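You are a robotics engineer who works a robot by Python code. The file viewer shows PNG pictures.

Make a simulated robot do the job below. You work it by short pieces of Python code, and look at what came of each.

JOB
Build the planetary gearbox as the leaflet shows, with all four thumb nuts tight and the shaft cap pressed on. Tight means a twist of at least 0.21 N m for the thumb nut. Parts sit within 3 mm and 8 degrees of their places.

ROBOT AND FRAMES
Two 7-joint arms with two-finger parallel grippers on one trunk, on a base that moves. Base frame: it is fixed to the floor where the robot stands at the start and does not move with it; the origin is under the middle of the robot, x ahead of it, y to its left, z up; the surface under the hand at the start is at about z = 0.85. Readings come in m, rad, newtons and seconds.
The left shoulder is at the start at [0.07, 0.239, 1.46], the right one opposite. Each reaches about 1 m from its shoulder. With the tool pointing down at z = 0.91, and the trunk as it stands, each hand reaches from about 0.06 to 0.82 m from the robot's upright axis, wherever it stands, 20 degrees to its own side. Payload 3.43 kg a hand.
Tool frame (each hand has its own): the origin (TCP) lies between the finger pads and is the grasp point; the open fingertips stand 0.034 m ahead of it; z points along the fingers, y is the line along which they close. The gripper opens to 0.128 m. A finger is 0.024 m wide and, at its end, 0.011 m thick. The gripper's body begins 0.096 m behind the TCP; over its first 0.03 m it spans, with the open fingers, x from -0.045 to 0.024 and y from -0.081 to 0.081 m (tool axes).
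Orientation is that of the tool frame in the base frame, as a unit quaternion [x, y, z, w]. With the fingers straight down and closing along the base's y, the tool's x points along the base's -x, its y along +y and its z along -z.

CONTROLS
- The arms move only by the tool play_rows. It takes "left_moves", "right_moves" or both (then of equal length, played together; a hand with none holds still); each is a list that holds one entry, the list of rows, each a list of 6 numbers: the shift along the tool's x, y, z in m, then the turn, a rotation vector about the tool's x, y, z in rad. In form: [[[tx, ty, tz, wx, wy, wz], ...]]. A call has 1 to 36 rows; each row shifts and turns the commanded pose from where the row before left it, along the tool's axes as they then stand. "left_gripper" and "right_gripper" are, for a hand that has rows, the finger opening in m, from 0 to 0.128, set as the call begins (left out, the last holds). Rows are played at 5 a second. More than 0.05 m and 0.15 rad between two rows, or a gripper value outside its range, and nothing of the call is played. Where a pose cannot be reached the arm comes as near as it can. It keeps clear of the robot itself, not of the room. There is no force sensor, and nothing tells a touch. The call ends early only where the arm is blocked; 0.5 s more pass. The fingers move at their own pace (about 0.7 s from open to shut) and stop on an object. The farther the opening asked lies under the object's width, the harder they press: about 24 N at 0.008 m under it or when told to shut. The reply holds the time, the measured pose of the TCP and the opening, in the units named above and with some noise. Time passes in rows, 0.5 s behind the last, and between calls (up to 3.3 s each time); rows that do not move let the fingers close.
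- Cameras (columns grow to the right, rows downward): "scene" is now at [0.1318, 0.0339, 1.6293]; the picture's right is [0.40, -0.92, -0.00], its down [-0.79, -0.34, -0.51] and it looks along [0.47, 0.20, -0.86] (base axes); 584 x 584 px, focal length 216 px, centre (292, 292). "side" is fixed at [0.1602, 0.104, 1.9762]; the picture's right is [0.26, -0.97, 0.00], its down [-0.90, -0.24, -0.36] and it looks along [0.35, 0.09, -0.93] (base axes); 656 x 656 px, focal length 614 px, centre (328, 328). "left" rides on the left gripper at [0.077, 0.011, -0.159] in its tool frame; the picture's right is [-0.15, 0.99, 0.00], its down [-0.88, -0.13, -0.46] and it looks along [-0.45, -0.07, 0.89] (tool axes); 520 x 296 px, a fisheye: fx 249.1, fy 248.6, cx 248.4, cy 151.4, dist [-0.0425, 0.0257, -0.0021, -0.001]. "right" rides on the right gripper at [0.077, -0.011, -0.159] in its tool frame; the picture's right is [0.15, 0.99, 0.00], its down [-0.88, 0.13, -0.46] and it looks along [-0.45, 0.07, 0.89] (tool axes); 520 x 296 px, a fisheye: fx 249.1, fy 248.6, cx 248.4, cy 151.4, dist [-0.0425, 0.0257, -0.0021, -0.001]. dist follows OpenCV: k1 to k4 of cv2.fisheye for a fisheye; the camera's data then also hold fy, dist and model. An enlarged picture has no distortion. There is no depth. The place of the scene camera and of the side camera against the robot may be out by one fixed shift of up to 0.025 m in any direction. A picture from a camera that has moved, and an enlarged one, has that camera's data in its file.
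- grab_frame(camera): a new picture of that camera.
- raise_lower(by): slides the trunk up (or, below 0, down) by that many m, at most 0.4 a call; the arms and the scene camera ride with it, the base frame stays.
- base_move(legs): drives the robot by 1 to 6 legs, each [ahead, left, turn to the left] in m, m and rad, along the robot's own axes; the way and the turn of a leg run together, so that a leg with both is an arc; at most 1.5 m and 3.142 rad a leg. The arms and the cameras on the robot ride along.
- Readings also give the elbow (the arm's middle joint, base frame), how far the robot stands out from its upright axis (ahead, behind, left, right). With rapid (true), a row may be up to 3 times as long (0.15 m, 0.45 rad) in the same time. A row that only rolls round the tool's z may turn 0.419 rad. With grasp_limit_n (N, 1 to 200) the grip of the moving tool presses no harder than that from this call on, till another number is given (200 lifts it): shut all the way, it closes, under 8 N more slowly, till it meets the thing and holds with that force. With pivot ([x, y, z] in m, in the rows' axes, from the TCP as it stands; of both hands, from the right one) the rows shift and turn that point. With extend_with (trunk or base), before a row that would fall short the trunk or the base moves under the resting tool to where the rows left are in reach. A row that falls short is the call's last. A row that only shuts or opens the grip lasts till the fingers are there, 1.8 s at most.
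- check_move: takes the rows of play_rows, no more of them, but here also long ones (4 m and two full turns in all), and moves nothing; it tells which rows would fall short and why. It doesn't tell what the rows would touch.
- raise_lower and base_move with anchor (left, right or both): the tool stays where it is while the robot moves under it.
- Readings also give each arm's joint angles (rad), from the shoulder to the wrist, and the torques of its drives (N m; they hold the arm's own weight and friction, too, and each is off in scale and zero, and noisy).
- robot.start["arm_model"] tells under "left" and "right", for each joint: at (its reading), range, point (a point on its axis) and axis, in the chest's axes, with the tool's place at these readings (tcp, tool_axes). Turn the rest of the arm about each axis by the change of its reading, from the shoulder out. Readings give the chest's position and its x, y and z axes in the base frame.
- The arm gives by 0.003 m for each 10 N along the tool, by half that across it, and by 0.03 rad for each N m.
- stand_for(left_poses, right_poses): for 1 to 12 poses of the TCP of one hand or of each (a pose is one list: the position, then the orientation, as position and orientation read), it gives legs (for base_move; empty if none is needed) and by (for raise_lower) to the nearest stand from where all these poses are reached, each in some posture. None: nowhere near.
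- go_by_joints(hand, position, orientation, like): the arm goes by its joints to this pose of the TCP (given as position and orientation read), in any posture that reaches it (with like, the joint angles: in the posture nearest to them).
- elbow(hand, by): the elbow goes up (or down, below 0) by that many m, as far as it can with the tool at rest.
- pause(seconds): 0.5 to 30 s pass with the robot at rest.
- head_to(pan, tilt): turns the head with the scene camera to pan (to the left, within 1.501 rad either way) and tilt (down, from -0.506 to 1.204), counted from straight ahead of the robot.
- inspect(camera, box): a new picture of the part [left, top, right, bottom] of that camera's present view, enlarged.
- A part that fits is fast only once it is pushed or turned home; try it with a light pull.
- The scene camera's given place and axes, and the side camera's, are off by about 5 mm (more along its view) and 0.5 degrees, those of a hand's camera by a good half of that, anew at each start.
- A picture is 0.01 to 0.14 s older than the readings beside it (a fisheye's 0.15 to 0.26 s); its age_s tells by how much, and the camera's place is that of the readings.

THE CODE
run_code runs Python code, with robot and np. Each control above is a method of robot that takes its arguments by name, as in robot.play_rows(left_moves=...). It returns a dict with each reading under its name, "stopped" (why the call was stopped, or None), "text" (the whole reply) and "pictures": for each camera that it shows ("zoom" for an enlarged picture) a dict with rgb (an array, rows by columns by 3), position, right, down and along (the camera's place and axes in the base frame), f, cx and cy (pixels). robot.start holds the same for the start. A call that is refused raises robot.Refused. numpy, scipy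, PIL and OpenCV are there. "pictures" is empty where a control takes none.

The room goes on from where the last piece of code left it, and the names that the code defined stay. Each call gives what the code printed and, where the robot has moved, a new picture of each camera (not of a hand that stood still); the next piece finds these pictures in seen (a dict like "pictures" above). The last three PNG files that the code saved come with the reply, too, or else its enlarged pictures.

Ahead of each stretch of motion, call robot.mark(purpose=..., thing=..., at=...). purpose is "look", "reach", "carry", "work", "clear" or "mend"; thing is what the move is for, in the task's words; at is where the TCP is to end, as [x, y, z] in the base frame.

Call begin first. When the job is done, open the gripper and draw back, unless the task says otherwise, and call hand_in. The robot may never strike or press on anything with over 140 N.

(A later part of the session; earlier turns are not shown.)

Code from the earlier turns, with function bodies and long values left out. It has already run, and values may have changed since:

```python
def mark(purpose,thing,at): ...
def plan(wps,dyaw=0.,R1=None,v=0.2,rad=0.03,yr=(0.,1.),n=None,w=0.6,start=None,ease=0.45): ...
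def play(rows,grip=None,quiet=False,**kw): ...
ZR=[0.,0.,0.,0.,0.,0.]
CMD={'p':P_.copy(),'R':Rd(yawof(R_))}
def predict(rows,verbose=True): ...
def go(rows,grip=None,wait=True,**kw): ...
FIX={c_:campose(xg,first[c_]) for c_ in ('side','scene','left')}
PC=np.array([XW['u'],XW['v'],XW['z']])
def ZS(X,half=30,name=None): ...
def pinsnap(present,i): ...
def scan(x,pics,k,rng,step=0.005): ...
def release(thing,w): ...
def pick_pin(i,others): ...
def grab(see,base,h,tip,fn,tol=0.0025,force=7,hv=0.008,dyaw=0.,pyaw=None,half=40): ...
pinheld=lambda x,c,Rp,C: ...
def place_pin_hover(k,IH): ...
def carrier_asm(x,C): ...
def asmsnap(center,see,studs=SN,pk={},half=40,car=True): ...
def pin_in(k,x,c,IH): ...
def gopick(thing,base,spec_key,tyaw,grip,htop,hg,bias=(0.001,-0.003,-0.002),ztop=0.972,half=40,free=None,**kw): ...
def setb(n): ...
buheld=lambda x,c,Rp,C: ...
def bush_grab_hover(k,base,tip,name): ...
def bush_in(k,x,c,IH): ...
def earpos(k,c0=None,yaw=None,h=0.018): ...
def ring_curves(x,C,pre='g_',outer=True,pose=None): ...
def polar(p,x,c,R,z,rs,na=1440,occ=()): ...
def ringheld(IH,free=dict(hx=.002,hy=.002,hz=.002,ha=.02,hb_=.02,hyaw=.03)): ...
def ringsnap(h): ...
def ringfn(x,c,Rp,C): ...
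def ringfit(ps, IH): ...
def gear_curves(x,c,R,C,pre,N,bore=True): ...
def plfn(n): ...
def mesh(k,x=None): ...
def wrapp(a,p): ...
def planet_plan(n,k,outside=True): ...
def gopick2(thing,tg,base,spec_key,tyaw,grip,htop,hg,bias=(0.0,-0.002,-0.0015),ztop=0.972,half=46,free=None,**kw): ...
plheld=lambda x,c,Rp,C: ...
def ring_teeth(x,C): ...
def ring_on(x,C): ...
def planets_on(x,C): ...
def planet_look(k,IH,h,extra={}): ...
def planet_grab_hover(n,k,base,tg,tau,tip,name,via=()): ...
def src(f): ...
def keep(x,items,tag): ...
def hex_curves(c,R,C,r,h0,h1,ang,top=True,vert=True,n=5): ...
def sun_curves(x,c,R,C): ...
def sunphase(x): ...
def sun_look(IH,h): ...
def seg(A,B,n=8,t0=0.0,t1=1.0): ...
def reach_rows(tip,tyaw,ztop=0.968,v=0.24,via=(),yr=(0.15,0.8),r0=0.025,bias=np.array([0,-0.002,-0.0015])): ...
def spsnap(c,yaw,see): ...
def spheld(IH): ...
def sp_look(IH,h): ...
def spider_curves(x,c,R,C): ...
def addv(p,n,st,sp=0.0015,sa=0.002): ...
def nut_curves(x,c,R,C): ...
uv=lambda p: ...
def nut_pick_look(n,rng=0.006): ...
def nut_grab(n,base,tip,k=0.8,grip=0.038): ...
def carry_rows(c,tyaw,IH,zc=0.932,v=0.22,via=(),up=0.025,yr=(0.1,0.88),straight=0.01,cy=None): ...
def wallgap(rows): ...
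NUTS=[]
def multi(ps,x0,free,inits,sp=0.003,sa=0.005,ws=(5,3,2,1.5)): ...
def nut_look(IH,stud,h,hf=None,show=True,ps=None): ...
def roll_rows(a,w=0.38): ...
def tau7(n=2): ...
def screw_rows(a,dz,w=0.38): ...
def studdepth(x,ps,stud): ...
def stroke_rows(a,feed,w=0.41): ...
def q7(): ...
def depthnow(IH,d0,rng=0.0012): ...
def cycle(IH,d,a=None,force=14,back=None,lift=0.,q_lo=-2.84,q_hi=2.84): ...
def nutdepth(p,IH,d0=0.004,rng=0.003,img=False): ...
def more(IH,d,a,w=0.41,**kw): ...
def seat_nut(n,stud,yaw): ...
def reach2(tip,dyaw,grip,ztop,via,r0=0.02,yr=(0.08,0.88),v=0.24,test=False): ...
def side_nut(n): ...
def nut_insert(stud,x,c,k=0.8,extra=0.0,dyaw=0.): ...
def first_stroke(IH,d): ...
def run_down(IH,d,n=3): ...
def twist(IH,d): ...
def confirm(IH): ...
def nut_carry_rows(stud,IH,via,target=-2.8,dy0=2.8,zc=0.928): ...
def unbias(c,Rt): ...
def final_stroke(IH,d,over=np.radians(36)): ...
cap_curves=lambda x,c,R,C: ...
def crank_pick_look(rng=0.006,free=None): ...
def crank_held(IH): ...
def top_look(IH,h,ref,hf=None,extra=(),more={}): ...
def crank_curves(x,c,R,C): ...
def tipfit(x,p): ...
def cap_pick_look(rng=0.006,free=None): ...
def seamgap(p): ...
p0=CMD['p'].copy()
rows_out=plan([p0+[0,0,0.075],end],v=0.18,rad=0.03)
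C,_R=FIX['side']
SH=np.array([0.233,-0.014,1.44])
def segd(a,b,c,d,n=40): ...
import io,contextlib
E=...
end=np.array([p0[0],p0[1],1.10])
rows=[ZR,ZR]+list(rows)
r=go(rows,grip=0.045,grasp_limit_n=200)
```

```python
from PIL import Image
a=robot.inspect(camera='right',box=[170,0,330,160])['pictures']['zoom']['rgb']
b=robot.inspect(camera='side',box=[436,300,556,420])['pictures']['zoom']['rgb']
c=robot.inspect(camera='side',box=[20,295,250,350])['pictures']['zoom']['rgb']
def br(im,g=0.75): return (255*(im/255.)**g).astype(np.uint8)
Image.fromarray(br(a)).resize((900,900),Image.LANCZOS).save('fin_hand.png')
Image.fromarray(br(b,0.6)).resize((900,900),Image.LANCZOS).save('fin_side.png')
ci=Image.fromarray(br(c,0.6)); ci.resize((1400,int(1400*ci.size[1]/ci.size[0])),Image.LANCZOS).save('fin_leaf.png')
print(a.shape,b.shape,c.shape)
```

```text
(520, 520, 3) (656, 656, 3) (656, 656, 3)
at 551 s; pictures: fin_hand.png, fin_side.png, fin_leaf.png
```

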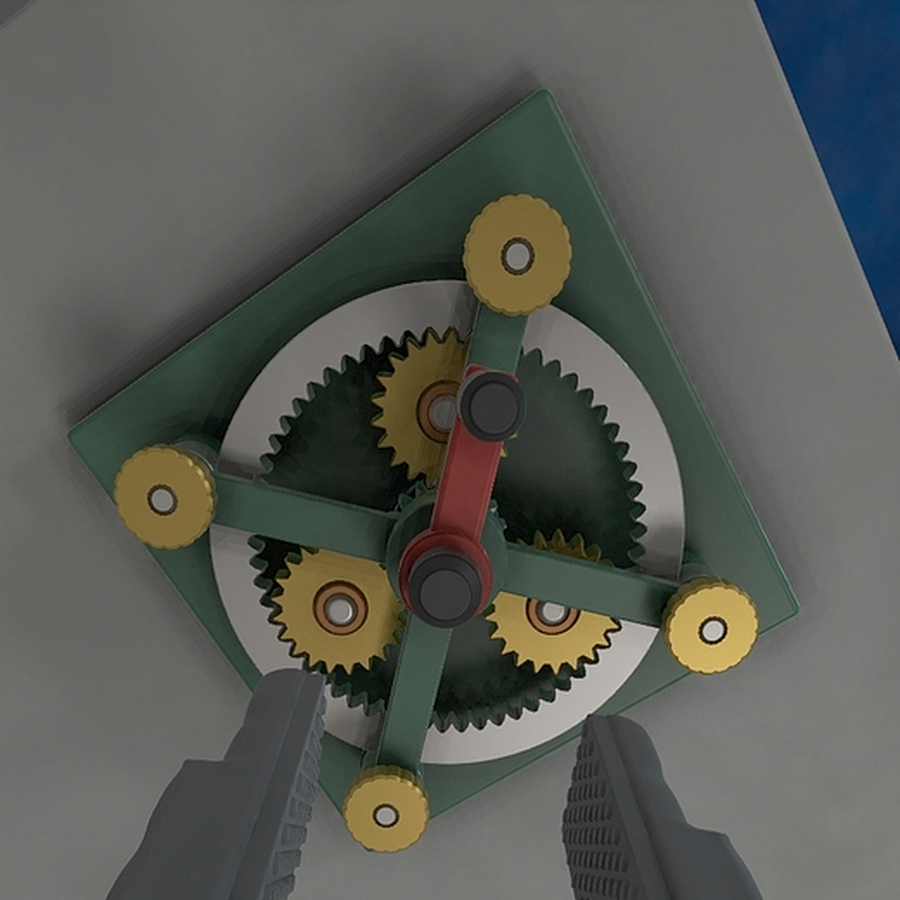

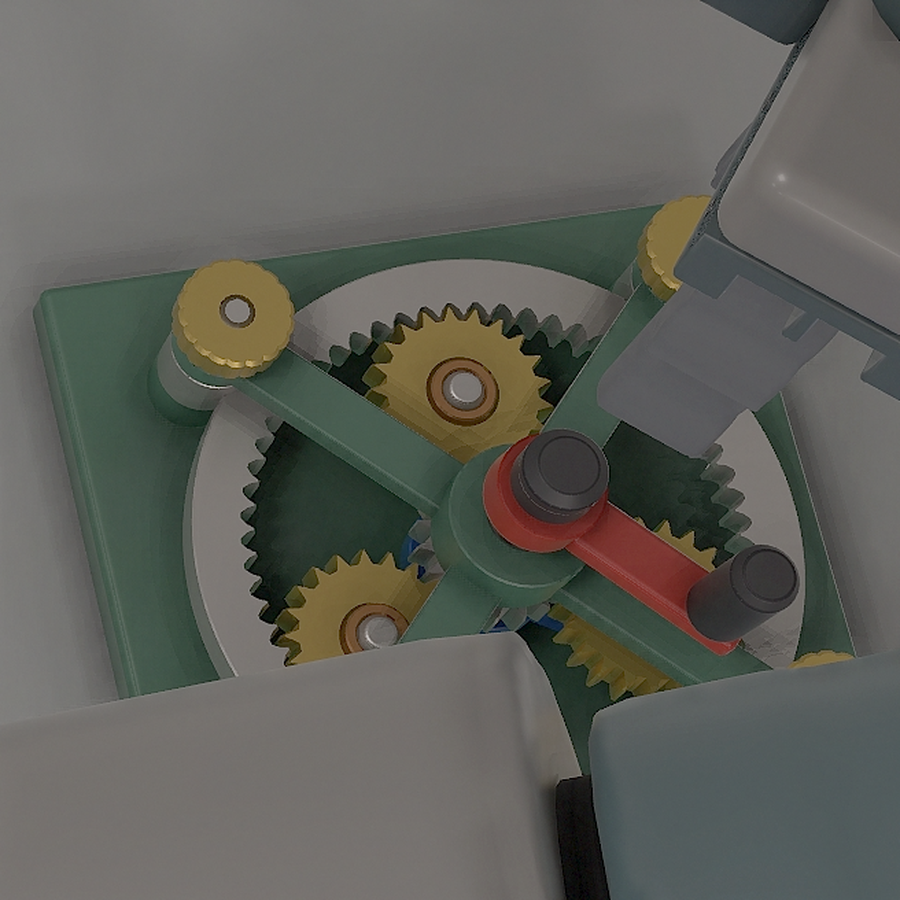

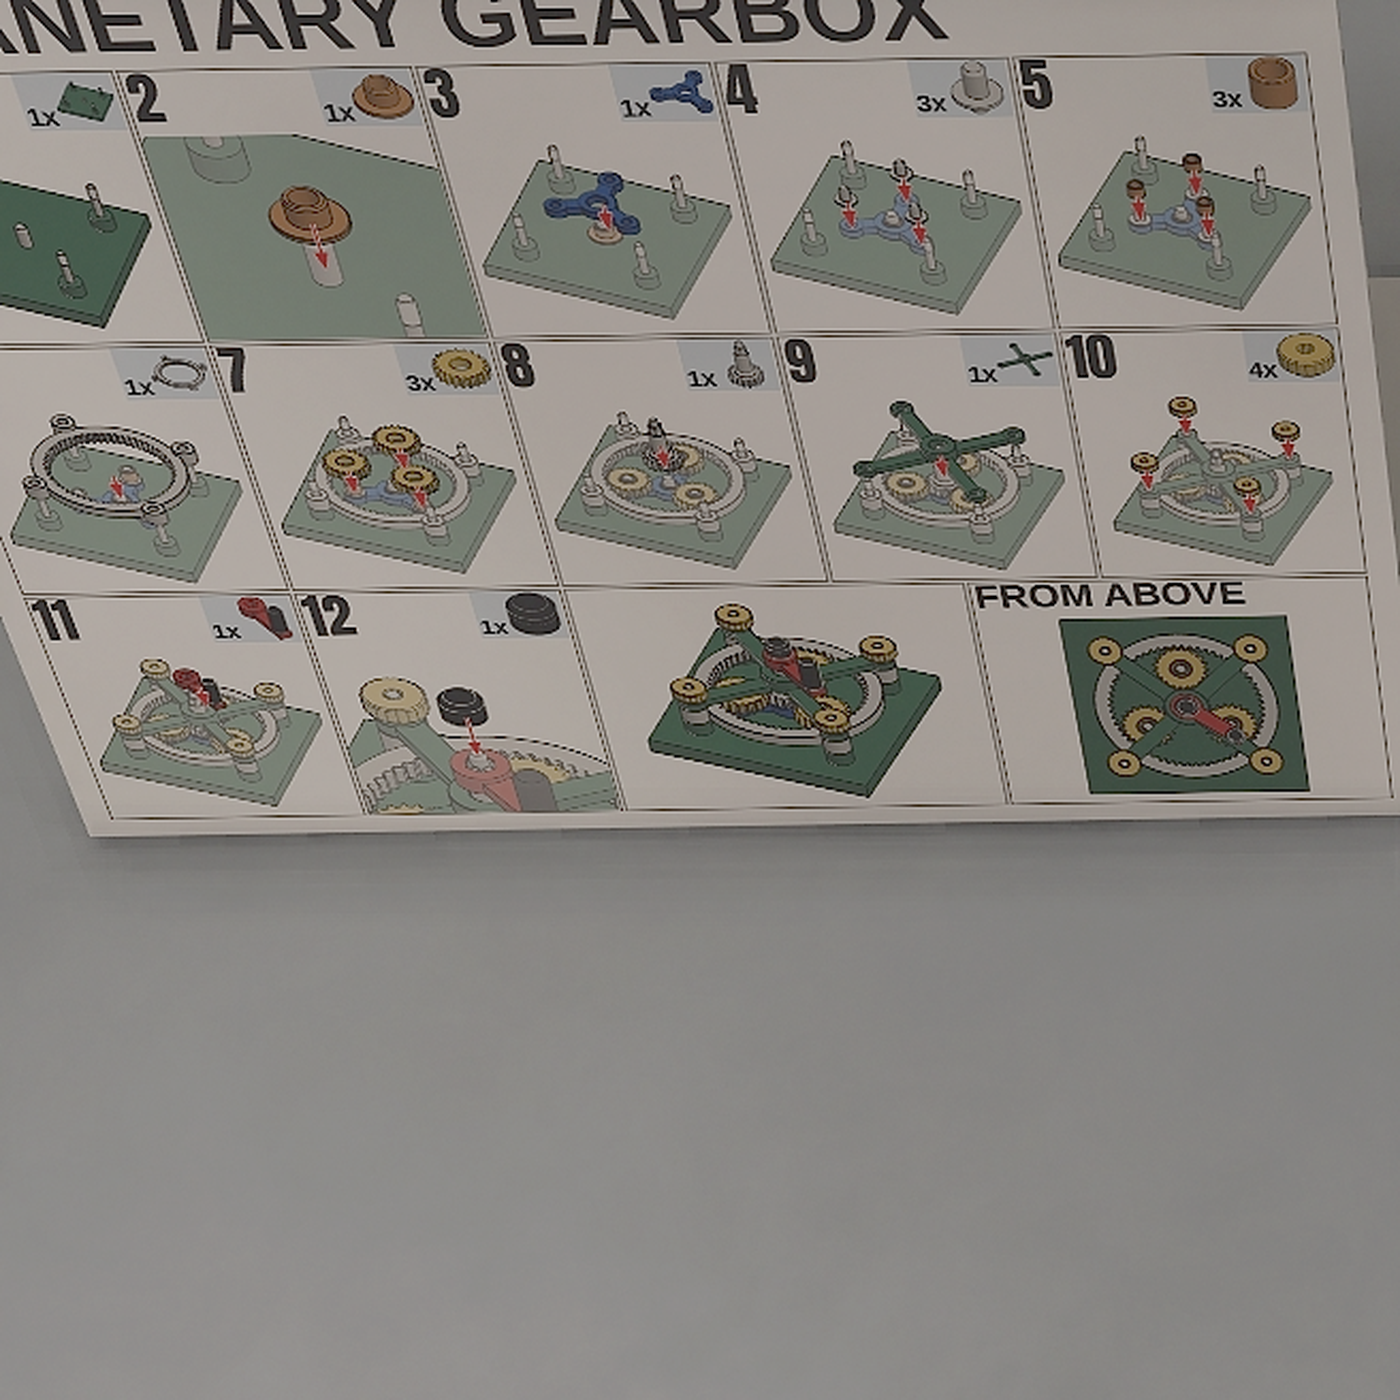

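```python
print(NUTS)
try:
    o=side_nut('n4')
except Exception as e: print('side_nut',repr(e))
p=ZS([PC[0],PC[1],0.95],14)
ims=[br(p['rgb'],0.55)]
for bx in ([250,20,278,48],[178,64,206,92],[292,90,320,118],[223,128,251,156],[234,78,266,110]):
    ims.append(br(robot.inspect(camera='right',box=bx)['pictures']['zoom']['rgb'],0.7))
W=Image.new('RGB',(1350,900))
for i,im in enumerate(ims): W.paste(Image.fromarray(im).resize((450,450),Image.LANCZOS),((i%3)*450,(i//3)*450))
W.save('fin_close.png')
```

```text
['n1', 'n2', 'n3', 'n4']
n4 side view: angle minus recorded 0.73 deg score 0.95 [-0.4, 0.4, 1.5]
at 551 s; pictures: fin_close.png
```

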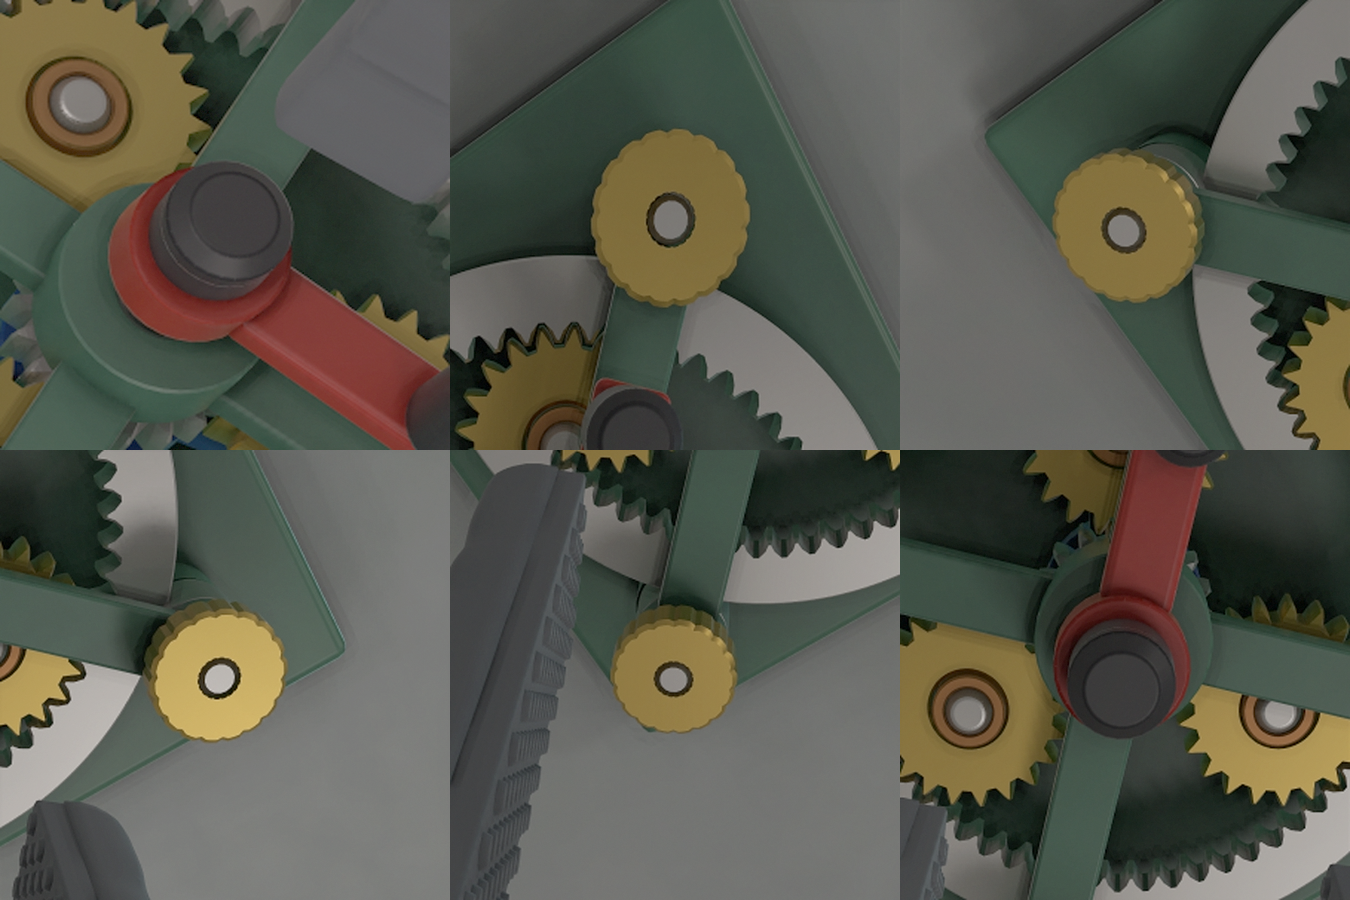

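Request:
hand_in()

```text
Handed in.
```

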